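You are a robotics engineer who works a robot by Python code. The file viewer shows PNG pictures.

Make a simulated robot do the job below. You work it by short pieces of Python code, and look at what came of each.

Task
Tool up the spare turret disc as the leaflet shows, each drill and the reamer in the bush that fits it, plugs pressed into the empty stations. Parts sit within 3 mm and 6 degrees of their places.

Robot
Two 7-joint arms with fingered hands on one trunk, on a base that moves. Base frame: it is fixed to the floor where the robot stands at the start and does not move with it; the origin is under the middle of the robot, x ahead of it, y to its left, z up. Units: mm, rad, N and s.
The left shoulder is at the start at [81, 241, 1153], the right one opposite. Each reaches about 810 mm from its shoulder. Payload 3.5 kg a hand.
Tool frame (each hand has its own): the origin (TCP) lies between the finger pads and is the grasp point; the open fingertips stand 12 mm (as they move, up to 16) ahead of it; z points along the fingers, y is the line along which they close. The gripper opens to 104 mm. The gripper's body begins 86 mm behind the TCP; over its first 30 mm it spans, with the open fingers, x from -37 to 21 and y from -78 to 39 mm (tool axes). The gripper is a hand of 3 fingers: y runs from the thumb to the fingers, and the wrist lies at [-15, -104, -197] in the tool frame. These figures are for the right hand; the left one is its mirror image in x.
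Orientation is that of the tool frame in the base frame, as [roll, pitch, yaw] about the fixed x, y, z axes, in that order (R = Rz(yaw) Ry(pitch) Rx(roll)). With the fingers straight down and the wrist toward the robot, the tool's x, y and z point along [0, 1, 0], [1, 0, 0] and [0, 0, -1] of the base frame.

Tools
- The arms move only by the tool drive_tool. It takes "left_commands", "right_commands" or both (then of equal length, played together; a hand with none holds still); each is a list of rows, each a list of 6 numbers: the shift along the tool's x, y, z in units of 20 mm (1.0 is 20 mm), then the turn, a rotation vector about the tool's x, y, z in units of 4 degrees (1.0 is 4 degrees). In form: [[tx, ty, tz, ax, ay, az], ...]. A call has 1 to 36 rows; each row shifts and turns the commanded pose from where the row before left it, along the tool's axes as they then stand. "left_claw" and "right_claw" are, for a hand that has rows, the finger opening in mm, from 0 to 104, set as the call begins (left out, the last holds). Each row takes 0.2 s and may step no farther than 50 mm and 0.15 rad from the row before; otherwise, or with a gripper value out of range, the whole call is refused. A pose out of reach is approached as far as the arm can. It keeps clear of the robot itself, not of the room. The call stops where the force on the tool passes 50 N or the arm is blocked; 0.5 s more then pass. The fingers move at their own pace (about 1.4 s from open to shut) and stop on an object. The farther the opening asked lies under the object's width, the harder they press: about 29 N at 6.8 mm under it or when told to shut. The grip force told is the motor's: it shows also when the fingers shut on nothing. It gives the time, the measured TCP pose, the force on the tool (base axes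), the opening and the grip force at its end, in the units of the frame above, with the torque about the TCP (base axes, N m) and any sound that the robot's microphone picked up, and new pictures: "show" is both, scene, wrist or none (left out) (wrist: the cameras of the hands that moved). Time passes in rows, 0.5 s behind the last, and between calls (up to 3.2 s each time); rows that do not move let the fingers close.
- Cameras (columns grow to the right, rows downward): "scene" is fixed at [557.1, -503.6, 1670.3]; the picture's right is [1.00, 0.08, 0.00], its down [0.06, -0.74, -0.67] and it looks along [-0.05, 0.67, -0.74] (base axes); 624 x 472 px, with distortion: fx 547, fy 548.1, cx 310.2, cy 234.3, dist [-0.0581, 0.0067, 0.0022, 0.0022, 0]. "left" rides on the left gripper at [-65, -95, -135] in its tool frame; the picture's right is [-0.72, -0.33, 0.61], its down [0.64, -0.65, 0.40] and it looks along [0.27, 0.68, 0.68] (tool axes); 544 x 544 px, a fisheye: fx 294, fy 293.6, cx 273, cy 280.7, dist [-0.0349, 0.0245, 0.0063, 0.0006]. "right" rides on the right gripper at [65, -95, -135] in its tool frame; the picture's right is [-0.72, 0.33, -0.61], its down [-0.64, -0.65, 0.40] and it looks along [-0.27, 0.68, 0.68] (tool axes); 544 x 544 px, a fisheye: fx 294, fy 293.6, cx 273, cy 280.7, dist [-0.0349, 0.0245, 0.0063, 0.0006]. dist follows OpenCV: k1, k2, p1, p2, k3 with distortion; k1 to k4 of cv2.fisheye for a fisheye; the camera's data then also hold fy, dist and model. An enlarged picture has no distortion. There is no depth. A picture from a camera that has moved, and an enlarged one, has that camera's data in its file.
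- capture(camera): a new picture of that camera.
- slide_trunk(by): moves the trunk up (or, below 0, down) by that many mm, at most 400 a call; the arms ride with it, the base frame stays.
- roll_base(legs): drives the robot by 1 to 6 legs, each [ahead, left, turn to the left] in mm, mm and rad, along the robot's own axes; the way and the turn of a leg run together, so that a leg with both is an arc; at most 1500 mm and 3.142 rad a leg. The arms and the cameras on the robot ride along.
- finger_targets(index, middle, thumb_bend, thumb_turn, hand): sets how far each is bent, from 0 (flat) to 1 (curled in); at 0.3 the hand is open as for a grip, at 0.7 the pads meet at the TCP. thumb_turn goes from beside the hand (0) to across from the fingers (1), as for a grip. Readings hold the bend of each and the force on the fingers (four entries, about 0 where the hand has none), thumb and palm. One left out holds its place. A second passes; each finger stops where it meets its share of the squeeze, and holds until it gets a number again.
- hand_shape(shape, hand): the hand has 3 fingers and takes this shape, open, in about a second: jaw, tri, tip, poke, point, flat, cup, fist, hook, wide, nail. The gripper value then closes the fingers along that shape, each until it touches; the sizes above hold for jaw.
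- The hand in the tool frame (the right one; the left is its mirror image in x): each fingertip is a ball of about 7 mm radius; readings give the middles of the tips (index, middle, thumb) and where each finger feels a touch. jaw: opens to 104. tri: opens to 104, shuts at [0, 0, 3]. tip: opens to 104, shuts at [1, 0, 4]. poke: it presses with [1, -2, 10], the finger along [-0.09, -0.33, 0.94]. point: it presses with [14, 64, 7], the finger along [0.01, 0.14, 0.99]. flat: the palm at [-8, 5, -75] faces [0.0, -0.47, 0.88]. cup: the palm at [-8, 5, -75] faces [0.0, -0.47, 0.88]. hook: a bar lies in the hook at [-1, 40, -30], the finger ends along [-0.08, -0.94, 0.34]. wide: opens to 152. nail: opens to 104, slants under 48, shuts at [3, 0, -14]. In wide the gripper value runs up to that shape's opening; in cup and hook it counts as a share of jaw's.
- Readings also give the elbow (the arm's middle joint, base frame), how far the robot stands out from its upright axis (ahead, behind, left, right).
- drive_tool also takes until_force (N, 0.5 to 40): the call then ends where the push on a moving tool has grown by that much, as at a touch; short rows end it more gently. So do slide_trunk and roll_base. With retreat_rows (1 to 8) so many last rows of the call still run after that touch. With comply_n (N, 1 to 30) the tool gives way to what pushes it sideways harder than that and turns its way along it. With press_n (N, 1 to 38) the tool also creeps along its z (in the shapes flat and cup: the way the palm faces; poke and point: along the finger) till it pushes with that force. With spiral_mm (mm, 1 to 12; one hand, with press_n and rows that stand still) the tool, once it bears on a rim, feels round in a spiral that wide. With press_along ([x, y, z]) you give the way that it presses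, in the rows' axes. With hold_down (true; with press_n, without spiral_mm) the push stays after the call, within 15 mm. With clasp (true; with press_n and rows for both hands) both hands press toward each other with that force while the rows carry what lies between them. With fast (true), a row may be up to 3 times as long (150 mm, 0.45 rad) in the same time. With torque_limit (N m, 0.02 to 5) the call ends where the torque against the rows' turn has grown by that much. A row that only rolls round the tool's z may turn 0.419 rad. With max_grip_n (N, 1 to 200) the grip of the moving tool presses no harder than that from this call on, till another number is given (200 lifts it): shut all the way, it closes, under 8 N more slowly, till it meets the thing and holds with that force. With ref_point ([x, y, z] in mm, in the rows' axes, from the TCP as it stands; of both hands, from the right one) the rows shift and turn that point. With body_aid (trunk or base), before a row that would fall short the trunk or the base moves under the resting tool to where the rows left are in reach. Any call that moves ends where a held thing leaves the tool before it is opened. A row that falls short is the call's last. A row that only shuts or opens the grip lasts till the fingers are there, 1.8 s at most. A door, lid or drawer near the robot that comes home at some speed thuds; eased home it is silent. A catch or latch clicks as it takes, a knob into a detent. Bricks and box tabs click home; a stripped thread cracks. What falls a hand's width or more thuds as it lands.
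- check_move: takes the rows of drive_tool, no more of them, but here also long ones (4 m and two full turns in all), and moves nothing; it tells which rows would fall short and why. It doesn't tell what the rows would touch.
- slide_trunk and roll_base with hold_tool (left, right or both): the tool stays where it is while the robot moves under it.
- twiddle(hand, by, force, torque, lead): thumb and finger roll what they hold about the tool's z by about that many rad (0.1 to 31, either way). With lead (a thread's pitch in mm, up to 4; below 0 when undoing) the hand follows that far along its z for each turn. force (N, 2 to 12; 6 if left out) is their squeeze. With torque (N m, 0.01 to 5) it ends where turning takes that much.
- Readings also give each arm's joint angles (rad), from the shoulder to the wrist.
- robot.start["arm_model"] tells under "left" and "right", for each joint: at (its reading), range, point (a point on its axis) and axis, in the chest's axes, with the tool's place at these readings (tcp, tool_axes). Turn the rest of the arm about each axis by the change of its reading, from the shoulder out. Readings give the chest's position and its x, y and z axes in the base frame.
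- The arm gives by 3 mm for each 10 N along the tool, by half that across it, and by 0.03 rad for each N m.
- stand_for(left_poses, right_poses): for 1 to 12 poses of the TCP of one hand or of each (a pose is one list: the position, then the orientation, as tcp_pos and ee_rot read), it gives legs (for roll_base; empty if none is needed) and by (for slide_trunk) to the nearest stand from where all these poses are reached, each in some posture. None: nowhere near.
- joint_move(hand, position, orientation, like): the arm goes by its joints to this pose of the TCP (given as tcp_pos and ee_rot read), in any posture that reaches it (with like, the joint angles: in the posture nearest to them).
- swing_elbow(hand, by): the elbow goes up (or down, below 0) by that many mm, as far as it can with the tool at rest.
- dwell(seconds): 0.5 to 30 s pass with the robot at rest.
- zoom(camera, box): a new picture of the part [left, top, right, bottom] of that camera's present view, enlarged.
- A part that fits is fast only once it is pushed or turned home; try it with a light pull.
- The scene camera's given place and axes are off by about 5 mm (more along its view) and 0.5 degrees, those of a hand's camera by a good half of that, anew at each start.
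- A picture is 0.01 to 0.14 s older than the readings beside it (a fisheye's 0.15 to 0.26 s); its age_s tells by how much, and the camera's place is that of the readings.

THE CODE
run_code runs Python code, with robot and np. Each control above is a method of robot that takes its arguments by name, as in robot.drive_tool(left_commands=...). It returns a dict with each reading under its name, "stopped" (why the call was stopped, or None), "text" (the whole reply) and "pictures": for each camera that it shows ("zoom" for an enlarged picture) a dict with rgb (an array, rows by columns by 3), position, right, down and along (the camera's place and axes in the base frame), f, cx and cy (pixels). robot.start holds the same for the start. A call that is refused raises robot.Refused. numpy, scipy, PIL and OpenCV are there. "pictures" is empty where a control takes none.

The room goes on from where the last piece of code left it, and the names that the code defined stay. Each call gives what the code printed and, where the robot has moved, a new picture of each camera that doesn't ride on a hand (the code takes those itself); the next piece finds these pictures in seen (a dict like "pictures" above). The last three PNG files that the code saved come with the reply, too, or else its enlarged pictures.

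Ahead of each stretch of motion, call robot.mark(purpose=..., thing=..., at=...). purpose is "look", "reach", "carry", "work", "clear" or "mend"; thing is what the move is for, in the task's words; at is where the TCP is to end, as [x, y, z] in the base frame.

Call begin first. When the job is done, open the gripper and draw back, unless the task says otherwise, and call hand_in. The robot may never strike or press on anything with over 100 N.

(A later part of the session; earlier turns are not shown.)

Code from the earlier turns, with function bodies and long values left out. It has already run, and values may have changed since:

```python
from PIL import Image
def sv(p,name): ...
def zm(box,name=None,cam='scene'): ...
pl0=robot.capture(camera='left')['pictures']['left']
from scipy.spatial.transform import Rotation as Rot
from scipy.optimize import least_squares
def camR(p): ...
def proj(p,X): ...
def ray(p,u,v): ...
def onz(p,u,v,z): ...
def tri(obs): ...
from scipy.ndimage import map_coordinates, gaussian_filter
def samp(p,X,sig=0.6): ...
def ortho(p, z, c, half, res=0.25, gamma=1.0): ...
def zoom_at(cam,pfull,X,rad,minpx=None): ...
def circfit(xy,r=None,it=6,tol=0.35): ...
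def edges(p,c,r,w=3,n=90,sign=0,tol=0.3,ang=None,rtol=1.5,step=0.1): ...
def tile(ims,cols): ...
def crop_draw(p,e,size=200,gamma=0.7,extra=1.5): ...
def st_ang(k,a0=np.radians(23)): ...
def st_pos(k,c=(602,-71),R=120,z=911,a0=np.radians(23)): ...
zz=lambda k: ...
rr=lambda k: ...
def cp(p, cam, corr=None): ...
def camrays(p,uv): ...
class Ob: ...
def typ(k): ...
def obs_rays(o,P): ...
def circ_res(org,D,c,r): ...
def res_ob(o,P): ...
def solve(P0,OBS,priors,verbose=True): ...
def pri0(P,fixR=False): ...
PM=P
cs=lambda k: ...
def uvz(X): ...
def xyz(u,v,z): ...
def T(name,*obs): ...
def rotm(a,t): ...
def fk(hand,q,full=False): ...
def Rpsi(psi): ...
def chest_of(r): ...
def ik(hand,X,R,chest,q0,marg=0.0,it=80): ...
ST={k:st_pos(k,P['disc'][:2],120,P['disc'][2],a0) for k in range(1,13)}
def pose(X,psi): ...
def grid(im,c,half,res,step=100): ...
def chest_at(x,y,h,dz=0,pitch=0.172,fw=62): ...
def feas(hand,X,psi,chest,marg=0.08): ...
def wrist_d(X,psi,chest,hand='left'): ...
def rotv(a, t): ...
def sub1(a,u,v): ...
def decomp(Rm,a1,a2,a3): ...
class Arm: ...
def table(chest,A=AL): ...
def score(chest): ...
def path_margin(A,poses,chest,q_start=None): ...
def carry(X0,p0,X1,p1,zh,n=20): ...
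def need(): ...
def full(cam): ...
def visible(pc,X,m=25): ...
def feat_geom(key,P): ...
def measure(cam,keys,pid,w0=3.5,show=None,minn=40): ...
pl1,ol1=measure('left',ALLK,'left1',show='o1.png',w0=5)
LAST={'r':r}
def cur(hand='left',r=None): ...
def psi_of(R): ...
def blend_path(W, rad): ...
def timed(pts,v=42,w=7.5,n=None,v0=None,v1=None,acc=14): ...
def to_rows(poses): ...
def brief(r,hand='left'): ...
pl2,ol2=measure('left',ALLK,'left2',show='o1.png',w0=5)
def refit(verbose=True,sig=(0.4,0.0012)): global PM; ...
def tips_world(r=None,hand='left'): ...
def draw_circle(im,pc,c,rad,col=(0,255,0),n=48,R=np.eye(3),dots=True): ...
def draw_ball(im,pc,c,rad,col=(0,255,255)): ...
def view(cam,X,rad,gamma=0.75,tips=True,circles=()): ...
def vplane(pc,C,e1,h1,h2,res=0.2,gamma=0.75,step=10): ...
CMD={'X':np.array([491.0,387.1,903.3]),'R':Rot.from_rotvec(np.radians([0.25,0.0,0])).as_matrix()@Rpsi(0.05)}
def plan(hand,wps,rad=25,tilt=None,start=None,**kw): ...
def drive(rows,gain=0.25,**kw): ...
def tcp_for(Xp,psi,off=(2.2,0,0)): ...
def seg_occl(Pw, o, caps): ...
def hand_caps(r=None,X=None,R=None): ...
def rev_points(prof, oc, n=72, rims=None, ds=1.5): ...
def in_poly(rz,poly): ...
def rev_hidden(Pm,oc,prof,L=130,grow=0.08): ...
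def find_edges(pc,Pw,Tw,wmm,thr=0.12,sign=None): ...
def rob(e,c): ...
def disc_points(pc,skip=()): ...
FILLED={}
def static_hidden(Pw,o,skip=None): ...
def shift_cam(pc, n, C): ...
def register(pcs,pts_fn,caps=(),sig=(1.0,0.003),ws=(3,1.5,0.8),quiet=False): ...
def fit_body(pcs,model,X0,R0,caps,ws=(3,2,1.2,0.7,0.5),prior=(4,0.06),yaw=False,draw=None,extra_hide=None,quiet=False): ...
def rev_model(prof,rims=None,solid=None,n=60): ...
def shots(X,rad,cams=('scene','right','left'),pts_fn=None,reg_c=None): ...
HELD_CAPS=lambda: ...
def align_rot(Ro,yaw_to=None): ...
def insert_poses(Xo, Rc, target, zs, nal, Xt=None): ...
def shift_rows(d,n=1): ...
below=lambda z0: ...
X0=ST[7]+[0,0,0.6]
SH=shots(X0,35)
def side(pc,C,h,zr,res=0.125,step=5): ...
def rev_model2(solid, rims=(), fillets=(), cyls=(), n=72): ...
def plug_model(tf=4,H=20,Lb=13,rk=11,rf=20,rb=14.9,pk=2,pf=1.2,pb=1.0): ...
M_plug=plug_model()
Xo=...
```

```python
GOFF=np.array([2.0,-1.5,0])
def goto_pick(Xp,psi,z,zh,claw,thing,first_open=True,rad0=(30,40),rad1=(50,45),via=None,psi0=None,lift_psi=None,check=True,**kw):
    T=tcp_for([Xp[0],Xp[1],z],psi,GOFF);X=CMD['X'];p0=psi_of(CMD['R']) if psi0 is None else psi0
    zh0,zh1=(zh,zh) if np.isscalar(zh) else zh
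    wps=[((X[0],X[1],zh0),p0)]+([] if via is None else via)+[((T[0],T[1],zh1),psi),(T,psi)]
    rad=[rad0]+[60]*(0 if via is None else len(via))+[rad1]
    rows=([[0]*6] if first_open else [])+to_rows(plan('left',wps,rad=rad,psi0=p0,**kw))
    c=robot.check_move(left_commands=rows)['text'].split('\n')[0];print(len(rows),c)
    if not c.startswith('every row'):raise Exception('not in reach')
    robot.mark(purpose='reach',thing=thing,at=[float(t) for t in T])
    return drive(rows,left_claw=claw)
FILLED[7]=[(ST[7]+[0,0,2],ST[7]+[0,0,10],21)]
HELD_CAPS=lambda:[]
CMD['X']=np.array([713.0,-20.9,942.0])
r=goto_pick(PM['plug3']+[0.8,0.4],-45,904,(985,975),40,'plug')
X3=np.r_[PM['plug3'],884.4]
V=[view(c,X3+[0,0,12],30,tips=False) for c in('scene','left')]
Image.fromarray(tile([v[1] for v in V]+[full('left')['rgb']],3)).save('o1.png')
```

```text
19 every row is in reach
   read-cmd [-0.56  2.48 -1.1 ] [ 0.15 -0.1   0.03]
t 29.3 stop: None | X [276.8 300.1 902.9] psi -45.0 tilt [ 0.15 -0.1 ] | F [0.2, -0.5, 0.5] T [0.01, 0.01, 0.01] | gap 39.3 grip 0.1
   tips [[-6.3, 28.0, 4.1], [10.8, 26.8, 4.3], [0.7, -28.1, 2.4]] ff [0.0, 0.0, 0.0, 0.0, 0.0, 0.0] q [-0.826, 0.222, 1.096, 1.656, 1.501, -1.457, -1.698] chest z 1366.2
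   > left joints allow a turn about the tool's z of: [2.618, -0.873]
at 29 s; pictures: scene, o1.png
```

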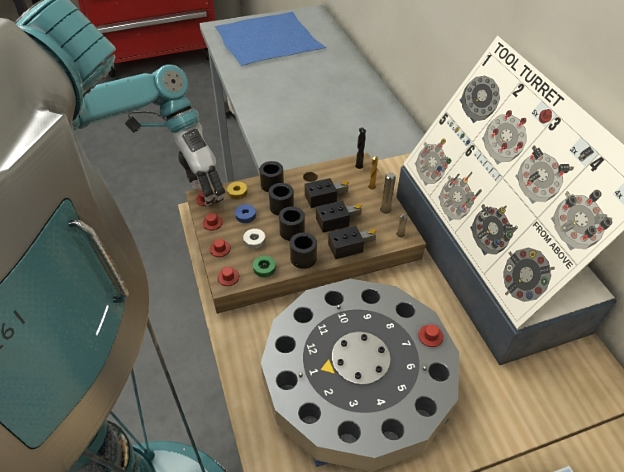

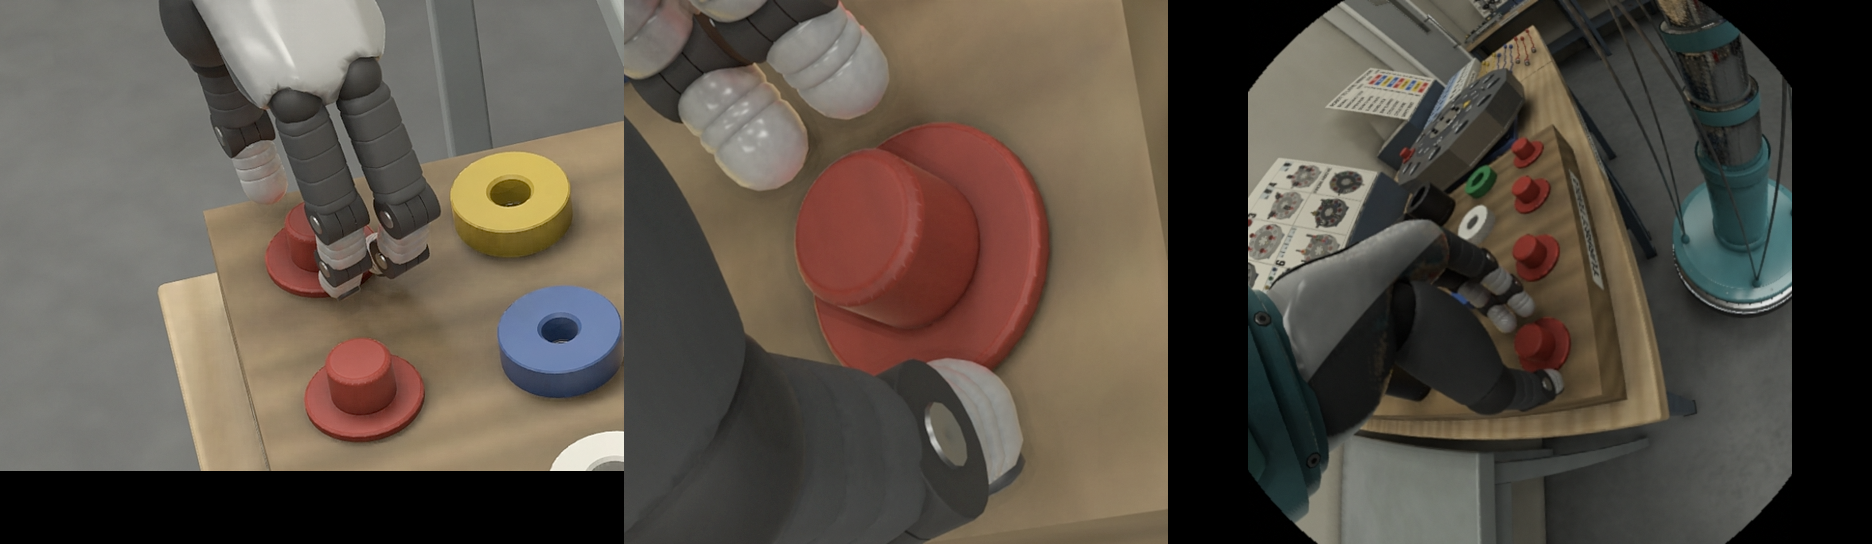

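```python
F7=FILLED.pop(7)
SH=shots(ST[7],30,cams=('scene','right'))
Xo,Ro=fit_body([SH[c] for c in('scene','right')],M_plug,ST[7],np.eye(3),[],ws=(1.5,1,0.6,0.5),draw='o1.png',extra_hide=below(ST[7][2]-0.2));print(Xo-ST[7])
FILLED[7]=F7
ZB=884.4
ps=cp(full('scene'),'scene');pl=cp(full('left'),'left');X,R=cur()
for k in ('plug3','plug2','plug1'):
    X0=np.r_[PM[k],ZB];pz=cp(zoom_at('left',pl,X0+[0,0,8],28),'left');pq=cp(zoom_at('scene',ps,X0,28),'scene')
    print(k,X0)
    Xo,Ro=fit_body([pz],M_plug,X0,np.eye(3),hand_caps(),extra_hide=below(ZB-1),prior=(3,0.06),draw='o2.png' if k=='plug3' else None);print('   tool',R.T@(Xo-X))
    Xo,Ro=fit_body([pq],M_plug,X0,np.eye(3),hand_caps(),extra_hide=below(ZB-1),prior=(1,0.06))
```

```text
reg [-0.36 -0.71 -0.47] [ 0.8 -0.7  0.2] in 806 / 838
   reg [ 0.74  0.74 -0.61] [1.3 0.1 0.7] in 701 / 970
   fit [712.07 -20.94 921.5 ] axis lean(deg) [-0.41 -0.23]  [(149, 157), (125, 151)]
[ 0.03 -0.27  0.06]
plug3 [276.92 299.7  884.4 ]
   fit [277.19 300.01 882.41] axis lean(deg) [ 1.15 -0.07]  [(103, 112)]
   tool [ 0.16  0.35 20.49]
   fit [277.7  300.   884.65] axis lean(deg) [-0.4   0.05]  [(62, 66)]
plug2 [305.42 233.43 884.4 ]
   fit [305.68 233.11 881.92] axis lean(deg) [ 0.44 -0.04]  [(121, 122)]
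   tool [-27.05  67.79  20.86]
   fit [305.11 234.32 883.77] axis lean(deg) [-0.1   0.01]  [(155, 157)]
plug1 [333.22 167.03 884.4 ]
   fit [333.88 166.1  881.91] axis lean(deg) [ 0.19 -0.05]  [(124, 124)]
   tool [-54.54 135.09  20.75]
   fit [332.82 168.17 883.42] axis lean(deg) [ 0.1  -0.12]  [(158, 160)]
at 29 s; pictures: o1.png, o2.png
```

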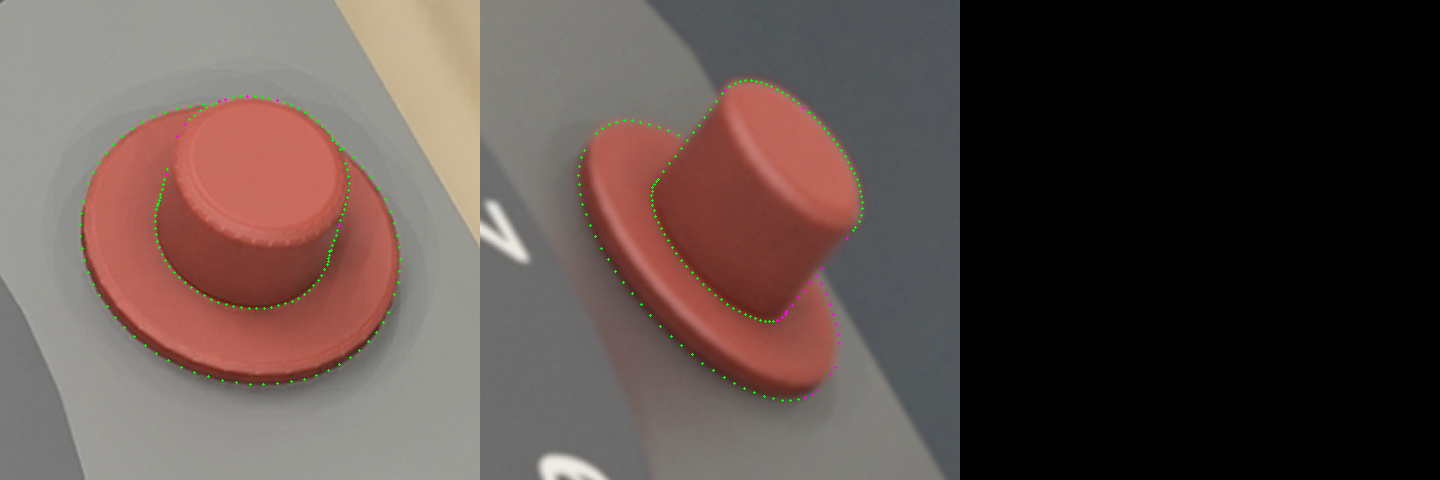

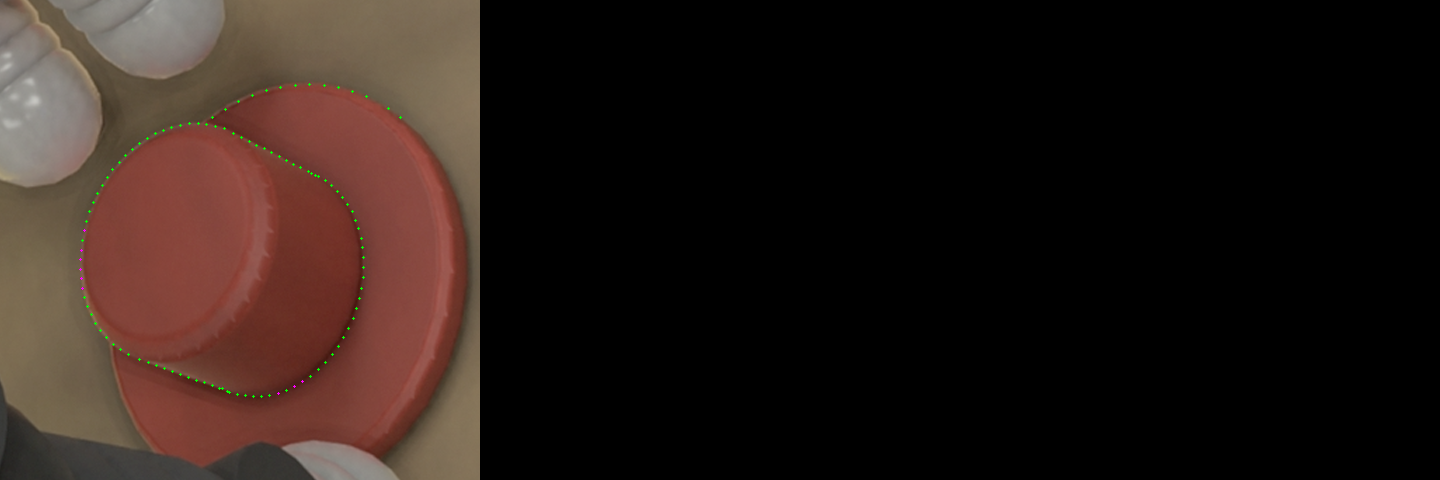

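```python
M_plug=plug_model(pk=2.5)
def close_on(dtool,claw,**kw):
    d=CMD['R']@np.array(dtool,float)
    return drive(shift_rows(d)+[[0]*6],left_claw=claw,gain=0,**kw)
def carry_to(Xp,psi,z,zh,thing,rad0=(45,50),rad1=(50,20),via=None,psi0=None,pre=(0,0,0),off=None,zend=None,**kw):
    T=tcp_for([Xp[0],Xp[1],z],psi,GOFF if off is None else off)+pre;X=CMD['X'];p0=psi_of(CMD['R']) if psi0 is None else psi0
    zh0,zh1=(zh,zh) if np.isscalar(zh) else zh
    wps=[((X[0],X[1],zh0),p0)]+([] if via is None else via)+[((T[0],T[1],zh1),psi),(T,psi)]
    rows=to_rows(plan('left',wps,rad=[rad0]+[60]*(0 if via is None else len(via))+[rad1],psi0=p0,**kw))
    c=robot.check_move(left_commands=rows)['text'].split('\n')[0];print(len(rows),c)
    if not c.startswith('every row'):raise Exception('not in reach')
    robot.mark(purpose='carry',thing=thing,at=[float(T[0]),float(T[1]),float(z if zend is None else zend)])
    return drive(rows)
def look_held(model,off,rad=35,caps_r=21,zr=(-8,8),R0=None,draw='o1.png',cams=('scene','right','left'),**kw):
    global HELD_CAPS,SH
    X,R=cur();X0=X+R@np.array(off,float);HELD_CAPS=lambda:[(X0+[0,0,zr[0]],X0+[0,0,zr[1]],caps_r)]
    SH=shots(X0+[0,0,np.mean(zr)],rad,cams=cams);Xo,Ro=fit_body([SH[c] for c in cams],model,X0,np.eye(3) if R0 is None else R0,hand_caps(),draw=draw,**kw)
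    HELD_CAPS=lambda:[];print('   in tool',R.T@(Xo-X));return Xo,Ro
r=close_on([-1.5,1.2,-0.3],8)
if r['left_grip_force']>12 and r['left_finger_gap']>9:
    r=carry_to(ST[9],-30,964,(985,985),'plug',pre=(0,1.5,0),rad0=(60,50),zend=940)
    Xo,Ro=look_held(M_plug,[1.4,-1,18.3]);print(ST[9]-Xo)
```

```text
read-cmd [-1.21  0.97  1.48] [0.03 0.01 0.03]
t 30.1 stop: None | X [275.8 297.3 905.5] psi -45.0 tilt [ 0.06 -0.02] | F [0.0, 0.2, 0.0] T [-0.01, 0.02, -0.02] | gap 14.8 grip 25.7
   tips [[-6.5, 12.7, 3.6], [11.2, 13.3, 4.5], [-0.3, -17.4, 3.2]] ff [1.9, 1.4, 0.0, 0.0, 2.9, 0.0] q [-0.827, 0.216, 1.094, 1.665, 1.497, -1.456, -1.693] chest z 1366.2
   > left_touch: [[-3.5, 8.7, 4.1], [8.0, 8.9, 3.6], [0.2, -9.7, 3.5]]
   > left joints allow a turn about the tool's z of: [2.618, -0.873]
15 every row is in reach
   read-cmd [-1.08  1.44 -1.6 ] [ 0.13 -0.12 -0.07]
t 33.6 stop: None | X [615.8  52.5 962.4] psi -30.1 tilt [ 0.13 -0.12] | F [0.0, 0.1, 0.6] T [0.05, 0.01, -0.03] | gap 12.8 grip 14.6
   tips [[-6.8, 9.2, 4.9], [11.8, 14.1, 4.1], [-0.4, -15.6, 2.1]] ff [7.1, 7.5, 0.0, 0.1, 12.0, 0.1] q [-0.01, 0.337, 0.236, 1.95, 0.607, -1.358, -0.382] chest z 1365.4
   > left_touch: [[-2.4, 6.6, 4.5], [9.5, 9.9, 3.6], [0.6, -9.9, 1.9]]
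   > left joints allow a turn about the tool's z of: [3.316, -0.873]
   reg [-0.22 -0.8  -0.36] [ 0.8 -0.5  0.2] in 785 / 811
   reg [ 0.65  0.04 -0.27] [ 1.6  2.  -0.3] in 679 / 917
   reg [ 0.73 -1.76  0.6 ] [ 1.9 -0.  -0.1] in 385 / 429
   fit [617.27  56.51 942.84] axis lean(deg) [-0.64  1.1 ]  [(35, 45), (50, 69), (17, 29)]
   in tool [ 4.15 -0.74 19.57]
[ -0.69  -4.46 -21.4 ]
at 34 s; pictures: scene, o1.png
```

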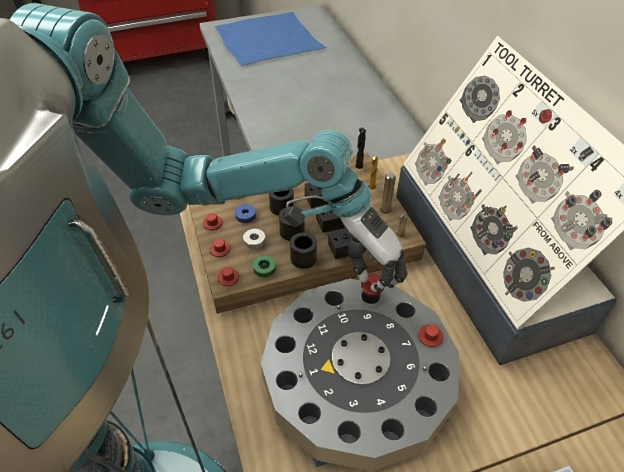

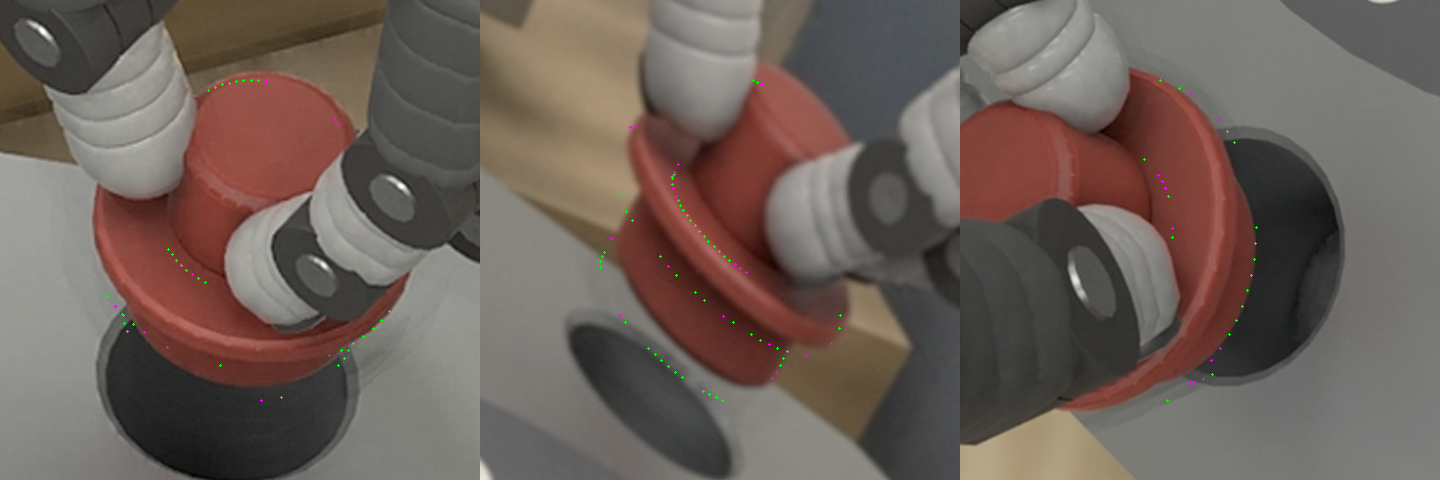

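```python
def coarse(pcs,model,X0,R0,caps,rng_=(6,6,6),step=0.75,extra_hide=None):
    g=[np.arange(-a,a+1e-6,step) for a in rng_];D=np.stack(np.meshgrid(*g,indexing='ij'),-1).reshape(-1,3);tot=np.zeros(len(D))
    for pc in pcs:
        Pm,Tm=model(R0.T@(pc['position']-X0));Pw=X0+Pm@R0.T;Tw=Tm@R0.T;m=~(seg_occl(Pw,pc['position'],caps)|static_hidden(Pw,pc['position']))
        if extra_hide is not None:m&=~extra_hide(Pw,pc['position'])
        Pw,Tw=Pw[m],Tw[m]
        if len(Pw)<5:continue
        uv=proj(pc,Pw);t=proj(pc,Pw+Tw*0.2)-uv;t/=np.linalg.norm(t,axis=1)[:,None]+1e-12;nn=np.c_[-t[:,1],t[:,0]]
        J=np.stack([proj(pc,Pw+e)-uv for e in np.eye(3)],-1);pxmm=np.median(np.linalg.norm(J,axis=(1,2)))/np.sqrt(2);sg=max(0.8,0.4*pxmm)
        I=np.sqrt(pc['rgb'].astype(np.float32)+4);Gx=gaussian_filter(I,(sg,sg,0),order=(0,1,0))*sg;Gy=gaussian_filter(I,(sg,sg,0),order=(1,0,0))*sg
        Q=np.round(uv[None]+np.einsum('nij,dj->dni',J,D)).astype(int);H,W=I.shape[:2];ok=(Q[...,0]>=0)&(Q[...,0]<W)&(Q[...,1]>=0)&(Q[...,1]<H);a=np.clip(Q[...,1],0,H-1);b=np.clip(Q[...,0],0,W-1)
        gg=np.linalg.norm(Gx[a,b]*nn[None,:,0,None]+Gy[a,b]*nn[None,:,1,None],axis=-1);tot+=(np.sqrt(np.minimum(gg,1.0))*ok).sum(1)
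    return X0+D[tot.argmax()]
def tool_from_cam(p,hand='left'):
    s=1 if hand=='left' else -1
    Mc=camR({'right':[-0.72,-0.33*s,0.61*s],'down':[0.64*s,-0.65,0.40],'along':[0.27*s,0.68,0.68]})
    R=camR(p).T@Mc;return np.array(p['position'])-R@np.array([-65*s,-95,-135.]),R
def look_held(model,off,rad=35,caps_r=21,zr=(-8,8),R0=None,draw='o1.png',cams=('scene','right','left'),reuse=False,rng_=(6,6,6),**kw):
    global HELD_CAPS,SH
    X,R=cur();X0=X+R@np.array(off,float);HELD_CAPS=lambda:[(X0+[0,0,zr[0]],X0+[0,0,zr[1]],caps_r)];R0=np.eye(3) if R0 is None else R0
    if not reuse:SH=shots(X0+[0,0,np.mean(zr)],rad,cams=cams)
    pcs=[SH[c] for c in cams];X1=coarse(pcs,model,X0,R0,hand_caps(),rng_,extra_hide=kw.get('extra_hide'));kw.setdefault('ws',(2,1.5,1.0,0.7,0.5))
    Xo,Ro=fit_body(pcs,model,X1,R0,hand_caps(),draw=draw,**kw)
    HELD_CAPS=lambda:[];print('   in tool',R.T@(Xo-X));return Xo,Ro
pl=full('left');print(tool_from_cam(pl)[0],cur()[0],tool_from_cam(pl0)[0],robot.start['left_tcp_pos'])
Xo,Ro=look_held(M_plug,[1.4,-1,18.3],reuse=True);print(ST[9]-Xo)
```

```text
[616.98  51.57 962.84] [615.8  52.5 962.4] [ 430.43  372.6  1120.59] [428.0, 371.3, 1122.6]
   fit [617.76  55.85 946.46] axis lean(deg) [ 0.63 -2.05]  [(90, 99), (78, 114), (35, 53)]
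   in tool [ 3.83  0.01 15.95]
[ -1.18  -3.8  -25.02]
at 34 s; pictures: o1.png
```

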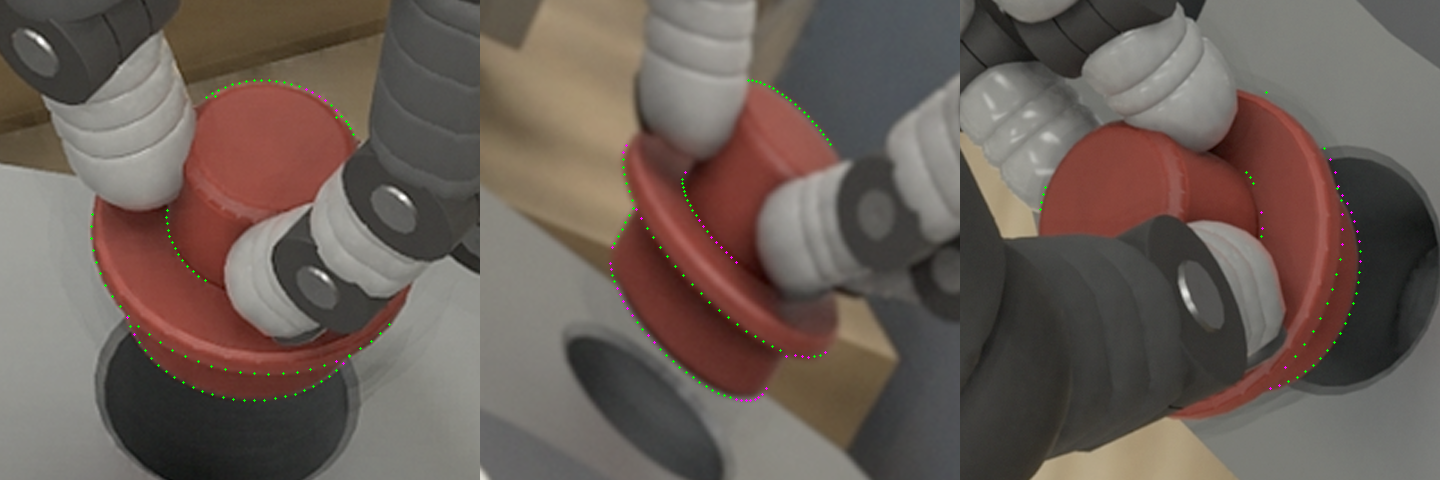

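```python
MC=camR(pl0)@cur('left',robot.start)[1];TC=cur('left',robot.start)[1].T@(np.array(pl0['position'])-cur('left',robot.start)[0]);print(TC)
def tool_from_cam(p):
    R=camR(p).T@MC;return np.array(p['position'])-R@TC,R
print(tool_from_cam(pl)[0],tool_from_cam(full('left'))[0],cur()[0],tool_from_cam(pl2)[0])
Xo,Ro=look_held(M_plug,[3.8,0,16]);print(ST[9]-Xo)
Xo2,Ro2=fit_body([SH['scene'],SH['right']],M_plug,Xo,Ro,hand_caps(),ws=(1,0.7,0.5))
Xo2,Ro2=fit_body([SH['scene'],SH['left']],M_plug,Xo,Ro,hand_caps(),ws=(1,0.7,0.5))
```

```text
[ -63.56  -93.2  -132.62]
[614.23  51.66 964.85] [614.23  51.66 964.85] [615.8  52.5 962.4] [486.78 387.14 945.14]
   reg [-0.14 -0.68 -0.36] [ 0.7 -0.5  0.2] in 788 / 812
   reg [ 0.54  0.15 -0.23] [ 1.4  1.8 -0.5] in 690 / 922
   reg [ 0.74 -1.66  0.46] [ 1.3  0.1 -0.1] in 387 / 437
   fit [617.84  55.93 946.38] axis lean(deg) [ 0.74 -2.15]  [(91, 99), (80, 109), (44, 58)]
   in tool [ 3.94  0.03 16.03]
[ -1.25  -3.89 -24.94]
   fit [617.82  55.79 946.45] axis lean(deg) [ 0.68 -2.04]  [(89, 98), (82, 111)]
   fit [617.95  56.29 945.93] axis lean(deg) [ 0.41 -2.33]  [(86, 96), (48, 63)]
at 34 s; pictures: o1.png
```

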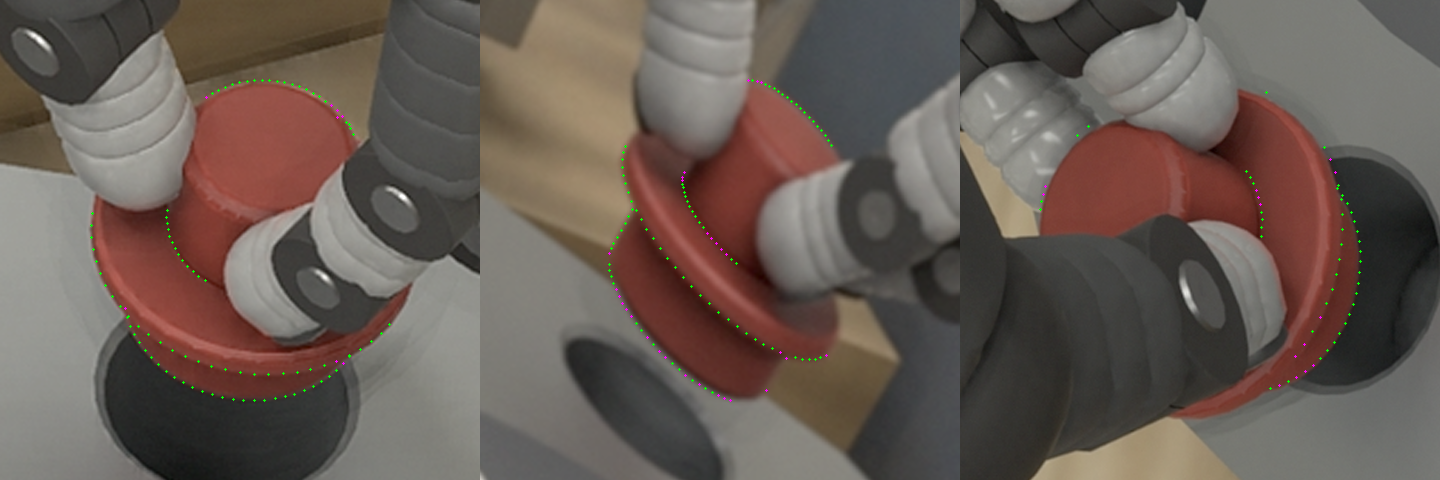

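```python
Ms=[camR(p)@Rot.from_euler('xyz',e).as_matrix() for p,e in((pl0,robot.start['left_ee_rot']),(pl1,[3.139,0.002,1.573]),(pl,LAST['r']['left_ee_rot']))]+[camR(pl2)@Rot.from_rotvec(np.radians([-0.23,-0.15,0])).as_matrix()@Rpsi(0.1)]
MC=Rot.from_matrix(Ms).mean().as_matrix();TC=np.array([-65,-95,-135.]);print([np.round(Rot.from_matrix(m@MC.T).as_rotvec()*1000,1) for m in Ms])
def true_tcp(nC):
    X,R=tool_from_cam(full('left'));n,C=nC;Rn=Rot.from_rotvec(n[3:]).as_matrix();return C+Rn@(X-C)+n[:3],Rn@R
Xt,Rt=true_tcp(SH['left_n']);print('true',Xt,'cmd',CMD['X'],'read',cur()[0],'part in tool',Rt.T@(Xo-Xt))
def half(Rc,f): return Rot.from_rotvec(Rot.from_matrix(Rc).as_rotvec()*f).as_matrix()
def zs_from(h,entry,over):
    zs=list(np.linspace(h,entry+1.5,4)[1:]);z=zs[-1]
    while z-4>0:z-=4;zs.append(z)
    return zs+list(np.arange(0,-over-0.01,-1.5))
robot.mark(purpose='work',thing='plug',at=list(ST[9]+[-2,-3,16]))
ps=insert_poses(Xo,half(align_rot(Ro),0.6),ST[9],zs_from(Xo[2]-ST[9][2],13,4.5),3)
r=drive(to_rows(ps),until_force=18,gain=0)
```

```text
[array([-2.7, -1.1,  0. ]), array([-0. ,  0.8, -0.3]), array([-0.1, -1.8, -0.3]), array([2.9, 2.2, 0.6])]
true [617.28  50.01 962.94] cmd [616.61  51.42 963.6 ] read [615.8  52.5 962.4] part in tool [ 5.35 -2.47 16.58]
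   read-cmd [ 0.07 -1.3   5.09] [-0.03 -0.15 -0.04]
t 36.2 stop: None | X [615.3  46.6 939.3] psi -30.1 tilt [-1.29 -0.62] | F [-1.5, -2.2, 10.3] T [-0.02, -0.03, -0.01] | gap 12.1 grip 19.1
   tips [[-6.8, 9.2, 4.9], [11.5, 14.1, 4.2], [-1.2, -13.5, 1.5]] ff [12.4, 11.3, 0.0, 0.0, 18.7, 0.1] q [-0.038, 0.314, 0.232, 1.885, 0.625, -1.264, -0.428] chest z 1364.8
   > left_touch: [[-3.4, 5.7, 4.3], [9.9, 9.7, 2.2], [1.5, -10.4, 2.3]]
   > left joints allow a turn about the tool's z of: [3.142, -0.698]
   > heard: snap
at 36 s; pictures: scene
```

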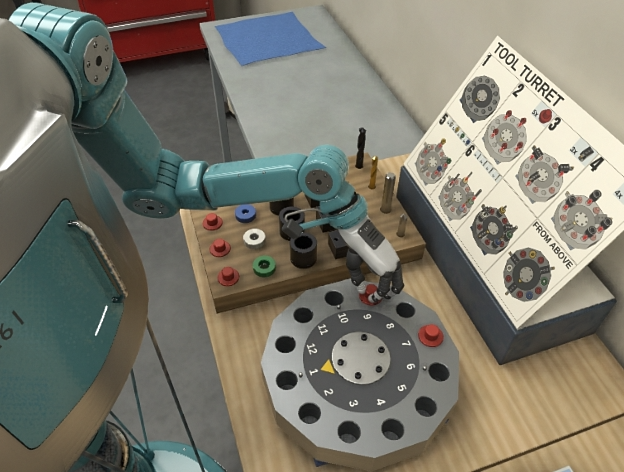

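```python
def pull(thing,d=7.0):
    robot.mark(purpose='work',thing=thing,at=[float(x) for x in CMD['X']+[0,0,d]])
    r=drive(shift_rows([0,0,d],3)+[[0]*6]*2,gain=0);return r['left_mean force'][2]
fz=pull('plug',7.3)
def board_pts(names):
    def f(pc):
        Pw=[];Tw=[]
        for k in names:
            X0,M=BOARD[k];Pm,Tm=M(pc['position']-X0);m=Pm[:,2]>-0.3;W=X0+Pm[m]
            caps=[(BOARD[j][0]+[0,0,3],BOARD[j][0]+[0,0,BH[j][1]],BH[j][0]) for j in BOARD if j!=k]
            h=seg_occl(W,pc['position'],caps) if len(W) else np.zeros(0,bool);Pw.append(W[~h]);Tw.append(Tm[m][~h])
        return np.concatenate(Pw),np.concatenate(Tw)
    return f
if fz<-1.5:
    FILLED[9]=[(ST[9]+[0,0,2],ST[9]+[0,0,10],21)]
    GOFF=np.array([1.5,-1.0,0])
    r=goto_pick(PM['plug2']+[0,0.5],-52,903.3,(985,975),40,'plug')
    X0=np.r_[PM['plug2'],ZB]
    V=[view(c,X0+[0,0,12],30,tips=False) for c in('scene','left')]
    Image.fromarray(tile([v[1] for v in V]+[full('left')['rgb']],3)).save('o1.png')
```

```text
read-cmd [-0.3 -0.7 -7. ] [ 0.03  0.51 -0.06]
t 37.7 stop: None | X [615.   45.9 939.6] psi -30.1 tilt [-1.25 -0.11] | F [-0.4, -3.3, -3.5] T [0.01, -0.05, 0.0] | gap 12.4 grip 18.3
   tips [[-7.2, 9.2, 3.5], [11.5, 14.1, 4.2], [-1.2, -13.5, 1.5]] ff [8.3, 10.2, 0.0, 0.1, 16.0, 0.2] q [-0.035, 0.318, 0.23, 1.89, 0.623, -1.276, -0.421] chest z 1365.0
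   > left_mean force: [-0.66, -2.99, -2.46]
   > left_touch: [[-3.2, 6.0, 3.8], [9.4, 10.3, 4.2], [0.5, -9.7, 2.4]]
   > right_mean force: [0.26, -0.01, 0.07]
   > left joints allow a turn about the tool's z of: [3.142, -0.698]
15 every row is in reach
   read-cmd [-0.25  1.18  0.5 ] [-0.12 -0.09  0.27]
t 42.1 stop: None | X [304.6 233.4 903.8] psi -51.7 tilt [-0.12 -0.09] | F [0.3, -0.8, 0.5] T [-0.02, 0.02, -0.01] | gap 41.2 grip 0.0
   tips [[-5.7, 28.2, 4.6], [10.9, 27.2, 4.1], [0.1, -28.7, 2.9]] ff [0.0, 0.0, 0.0, 0.1, 0.1, 0.0] q [-0.867, 0.197, 0.922, 1.871, 1.454, -1.361, -1.6] chest z 1365.2
   > left joints allow a turn about the tool's z of: [3.491, -0.873]
at 42 s; pictures: scene, o1.png
```

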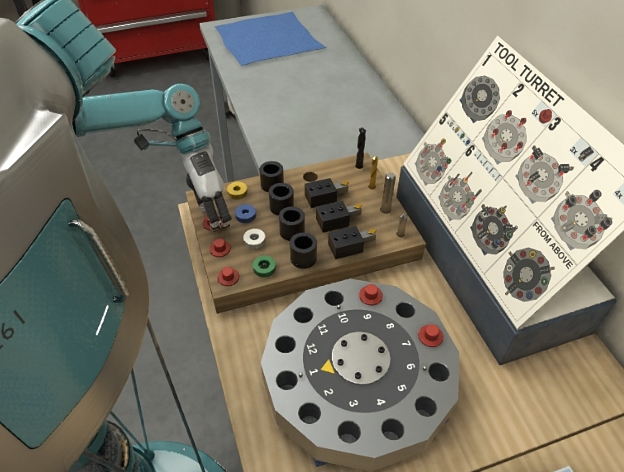

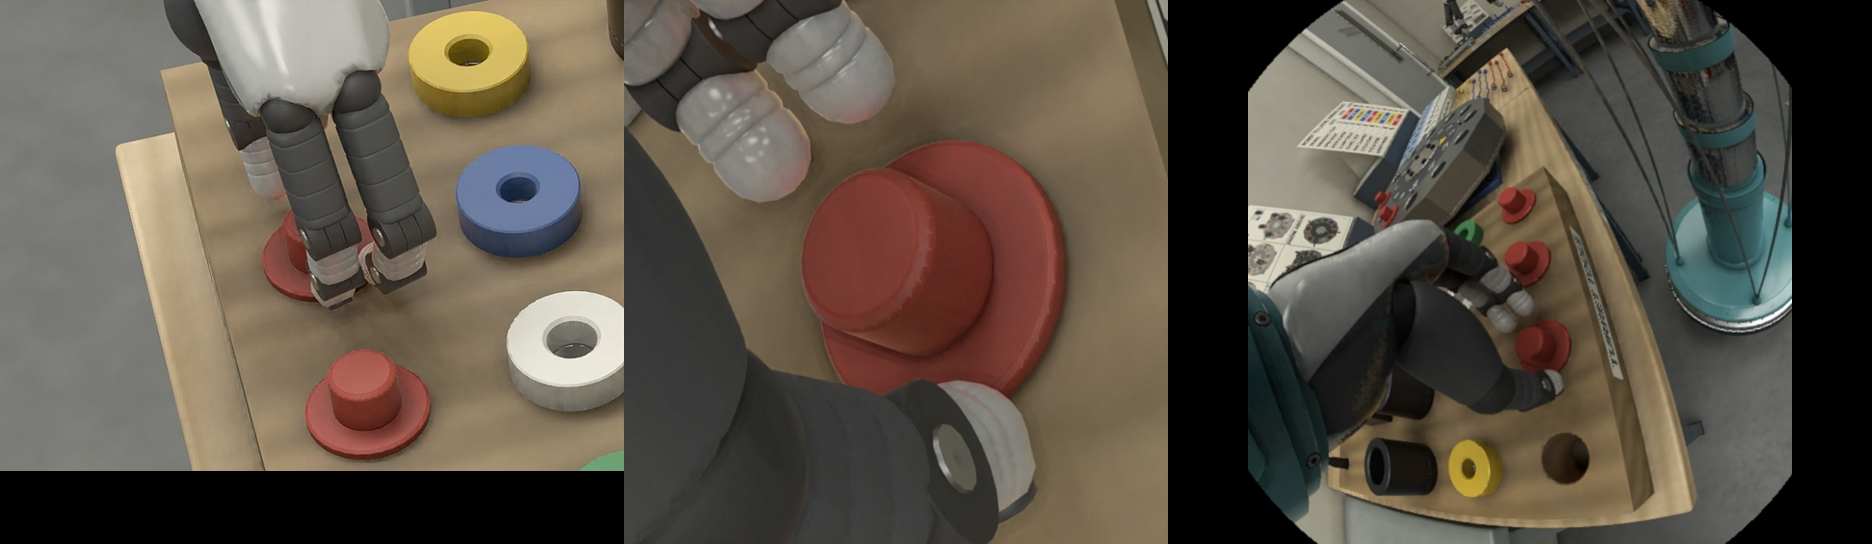

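```python
def drive(rows,gain=0.15,**kw):
    r=robot.drive_tool(left_commands=rows,**kw);LAST['r']=r
    X,R=CMD['X'].copy(),CMD['R'].copy()
    for w in rows: X=X+R@np.array(w[:3])*20;R=R@Rot.from_rotvec(np.radians(np.array(w[3:])*4)).as_matrix()
    Xm,Rm=cur();e=Rot.from_matrix(Rm@R.T).as_rotvec()
    print('   read-cmd',Xm-X,np.degrees(e))
    if r['stopped'] or any(k in kw for k in('press_n','comply_n','spiral_mm')): g=1.0
    else: g=gain
    CMD['X']=X+g*(Xm-X);CMD['R']=Rot.from_rotvec(g*e).as_matrix()@R;brief(r);return r
G=np.array([[144,0],[144,72],[144,144],[144,216],[68,0],[68,72],[68,144],[68,216]],float);Wd=np.array([PM[k] for k in('slv0','slv1','slv2','slv3','green','white','blue','yellow')])
s=least_squares(lambda x:((G@rotm([0,0,1],x[2])[:2,:2].T+x[:2])-Wd).ravel(),[360,100,0.397]);print(s.x,np.abs(s.fun).max(),PM['disc'][3])
OB=np.r_[s.x[:2],0];ab=s.x[2];ub=np.array([np.cos(ab),np.sin(ab),0]);vb=np.array([-ub[1],ub[0],0]);A0=np.degrees(PM['disc'][3])
ps=cp(full('scene'),'scene');ims=[]
for k in('green','white','yellow','blue','slv0','slv1'):
    X0=np.r_[PM[k],PM['zt'][typ(k)]];pz=cp(zoom_at('scene',ps,X0,25),'scene')
    a=np.linspace(0,2*np.pi,180,endpoint=False);rs=np.arange(2,27,0.1);az=np.arctan2(*(ps['position']-X0)[1::-1])
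    for nm,a in(('near',az+np.linspace(-0.9,0.9,60)),('sides',np.r_[az+np.pi/2+np.linspace(-0.15,0.15,20),az-np.pi/2+np.linspace(-0.15,0.15,20)])):
        I=np.sqrt(samp(pz,X0+np.stack([np.cos(a)[:,None]*rs,np.sin(a)[:,None]*rs,0*a[:,None]*rs],-1))).mean(0);g=np.linalg.norm(np.gradient(I,axis=0),axis=-1)
        print(k,nm,[(round(rs[i],1),round(float(g[i]),2)) for i in range(1,len(g)-1) if g[i]>g[i-1] and g[i]>=g[i+1] and g[i]>0.06])
    ims.append(side(pz,X0,28,(845,915) if typ(k)==1 else (840,975),0.16 if typ(k)==1 else 0.3))
Image.fromarray(tile(ims,3)).save('o1.png')
```

```text
[361.06 100.33   0.4 ] 0.23651096107982994 0.39630115188499165
green near [(np.float64(3.8), 0.09), (np.float64(10.6), 1.03), (np.float64(19.8), 0.31), (np.float64(20.9), 0.64)]
green sides [(np.float64(2.3), 0.12), (np.float64(2.5), 0.35), (np.float64(3.1), 0.33), (np.float64(3.8), 0.45), (np.float64(4.5), 0.06), (np.float64(5.5), 0.07), (np.float64(6.3), 0.07), (np.float64(8.7), 0.08), (np.float64(9.1), 0.08), (np.float64(10.2), 0.6), (np.float64(11.4), 0.4), (np.float64(20.5), 0.4), (np.float64(21.2), 0.33)]
white near [(np.float64(2.4), 0.17), (np.float64(2.8), 0.24), (np.float64(3.7), 0.35), (np.float64(8.7), 1.53), (np.float64(19.9), 0.32), (np.float64(21.0), 0.9)]
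white sides [(np.float64(2.2), 0.08), (np.float64(6.9), 0.06), (np.float64(7.2), 0.07), (np.float64(8.2), 1.1), (np.float64(9.4), 0.49), (np.float64(21.0), 1.19), (np.float64(21.7), 0.06)]
yellow near [(np.float64(5.9), 0.24), (np.float64(6.8), 0.23), (np.float64(7.7), 1.19), (np.float64(8.7), 0.09), (np.float64(19.8), 0.31), (np.float64(21.0), 0.68), (np.float64(21.9), 0.09)]
yellow sides [(np.float64(3.2), 0.08), (np.float64(5.7), 0.06), (np.float64(6.4), 0.15), (np.float64(7.2), 1.01), (np.float64(8.4), 0.45), (np.float64(20.9), 0.38)]
blue near [(np.float64(6.8), 0.72), (np.float64(19.9), 0.26), (np.float64(21.0), 0.48)]
blue sides [(np.float64(6.0), 0.56), (np.float64(7.4), 0.43), (np.float64(20.2), 0.29), (np.float64(20.5), 0.39), (np.float64(21.2), 0.32)]
slv0 near [(np.float64(15.2), 0.07), (np.float64(16.1), 1.28), (np.float64(23.6), 0.29), (np.float64(24.9), 0.45)]
slv0 sides [(np.float64(12.4), 0.06), (np.float64(15.8), 0.52), (np.float64(17.1), 0.74), (np.float64(24.2), 0.85), (np.float64(24.8), 1.15), (np.float64(25.5), 0.08)]
slv1 near [(np.float64(16.1), 1.23), (np.float64(23.5), 0.24), (np.float64(25.0), 0.58)]
slv1 sides [(np.float64(14.6), 0.12), (np.float64(15.8), 0.67), (np.float64(17.1), 0.72), (np.float64(24.2), 0.67), (np.float64(24.9), 0.66)]
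at 42 s; pictures: o1.png
```

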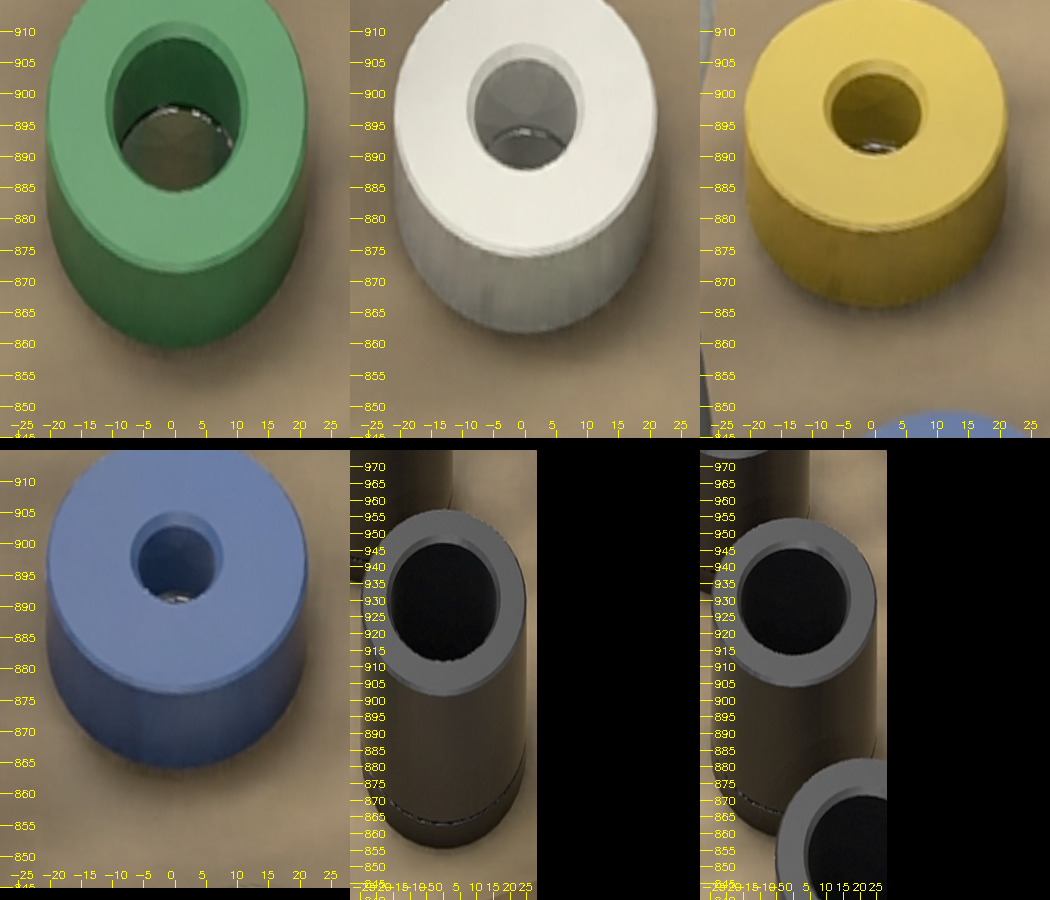

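```python
ZB=885.0
BORE={'green':9.6,'white':7.6,'yellow':6.6,'blue':5.5}
def bush_model(rb,L=25,rs=14.8):
    solid=[(rb,10.6),(rb+1.4,12),(20.4,12),(21,11.4),(21,0),(rs,0),(rs,-L+1),(rs-1,-L),(rb,-L)]
    return rev_model2(solid,rims=[(rb+1.4,12),(rb,10.6),(21,11.4),(21,0),(rs,-L+1)],cyls=[(21,0,11.4),(rs,0,-L+1)])
def slv_model(L=30,rs=14.7):
    solid=[(15.3,43.6),(16.7,45),(24.3,45),(25,44.3),(25,0),(rs,0),(rs,-L+1.5),(rs-1.5,-L),(0,-L),(0,8),(15.3,8)]
    return rev_model2(solid,rims=[(16.7,45),(15.3,43.6),(25,44.3),(25,0),(rs,-L+1.5)],cyls=[(25,0,44.3),(rs,0,-L+1.5)])
M_slv=slv_model();BOARD={};BH={}
for i,k in enumerate(('green','white','blue','yellow')):BOARD[k]=(xyz(68,72*i,ZB+0.4),bush_model(BORE[k]));BH[k]=(21,8)
for i in range(4):BOARD['slv%d'%i]=(xyz(144,72*i,ZB+0.4),M_slv);BH['slv%d'%i]=(26,35)
for i in range(3):BOARD['plug%d'%i]=(xyz(0,72*i,ZB),M_plug);BH['plug%d'%i]=(15,12)
for i in range(3):BH['hold%d'%i]=(32,20)
# scene camera, registered on the disc, checks these places
ps=cp(full('scene'),'scene');nS,CS=register([cp(zoom_at('scene',ps,PM['disc'][:3],125),'scene')],lambda pc:disc_points(pc,skip=FILLED.keys()),sig=(0.3,0.0005))
def hand_on_board(names,focus,quiet=False):
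    pl=cp(full('left'),'left');pcs=[]
    for k in names:
        if visible(pl,BOARD[k][0],15):pcs.append(cp(zoom_at('left',pl,BOARD[k][0]+[0,0,BH[k][1]*0.6],BH[k][0]+12),'left'))
    n,C=register(pcs,board_pts(names),hand_caps(),sig=(1.0,0.003));Xt,Rt=true_tcp((n,C))
    d=Rt.T@(np.array(focus)-Xt);print('   true',Xt,'true-cmd',Xt-CMD['X'],'tilt',np.degrees(Rot.from_matrix(Rt@CMD['R'].T).as_rotvec()),'part in tool',d);return Xt,Rt,d
Xt,Rt,d=hand_on_board(list(BOARD),BOARD['plug2'][0])
```

```text
reg [-0.3  -0.49 -0.3 ] [ 0.4 -0.6  0.1] in 621 / 640
   reg [-0.26 -0.58  4.28] [ 0.3  4.  -1.2] in 1374 / 1791
   true [304.24 231.7  905.09] true-cmd [-0.56 -0.82  1.67] tilt [-0.3   0.07  0.25] part in tool [ 1.97 -0.46 20.08]
at 42 s; pictures: 299_zoom.png, 300_zoom.png, 301_zoom.png
```

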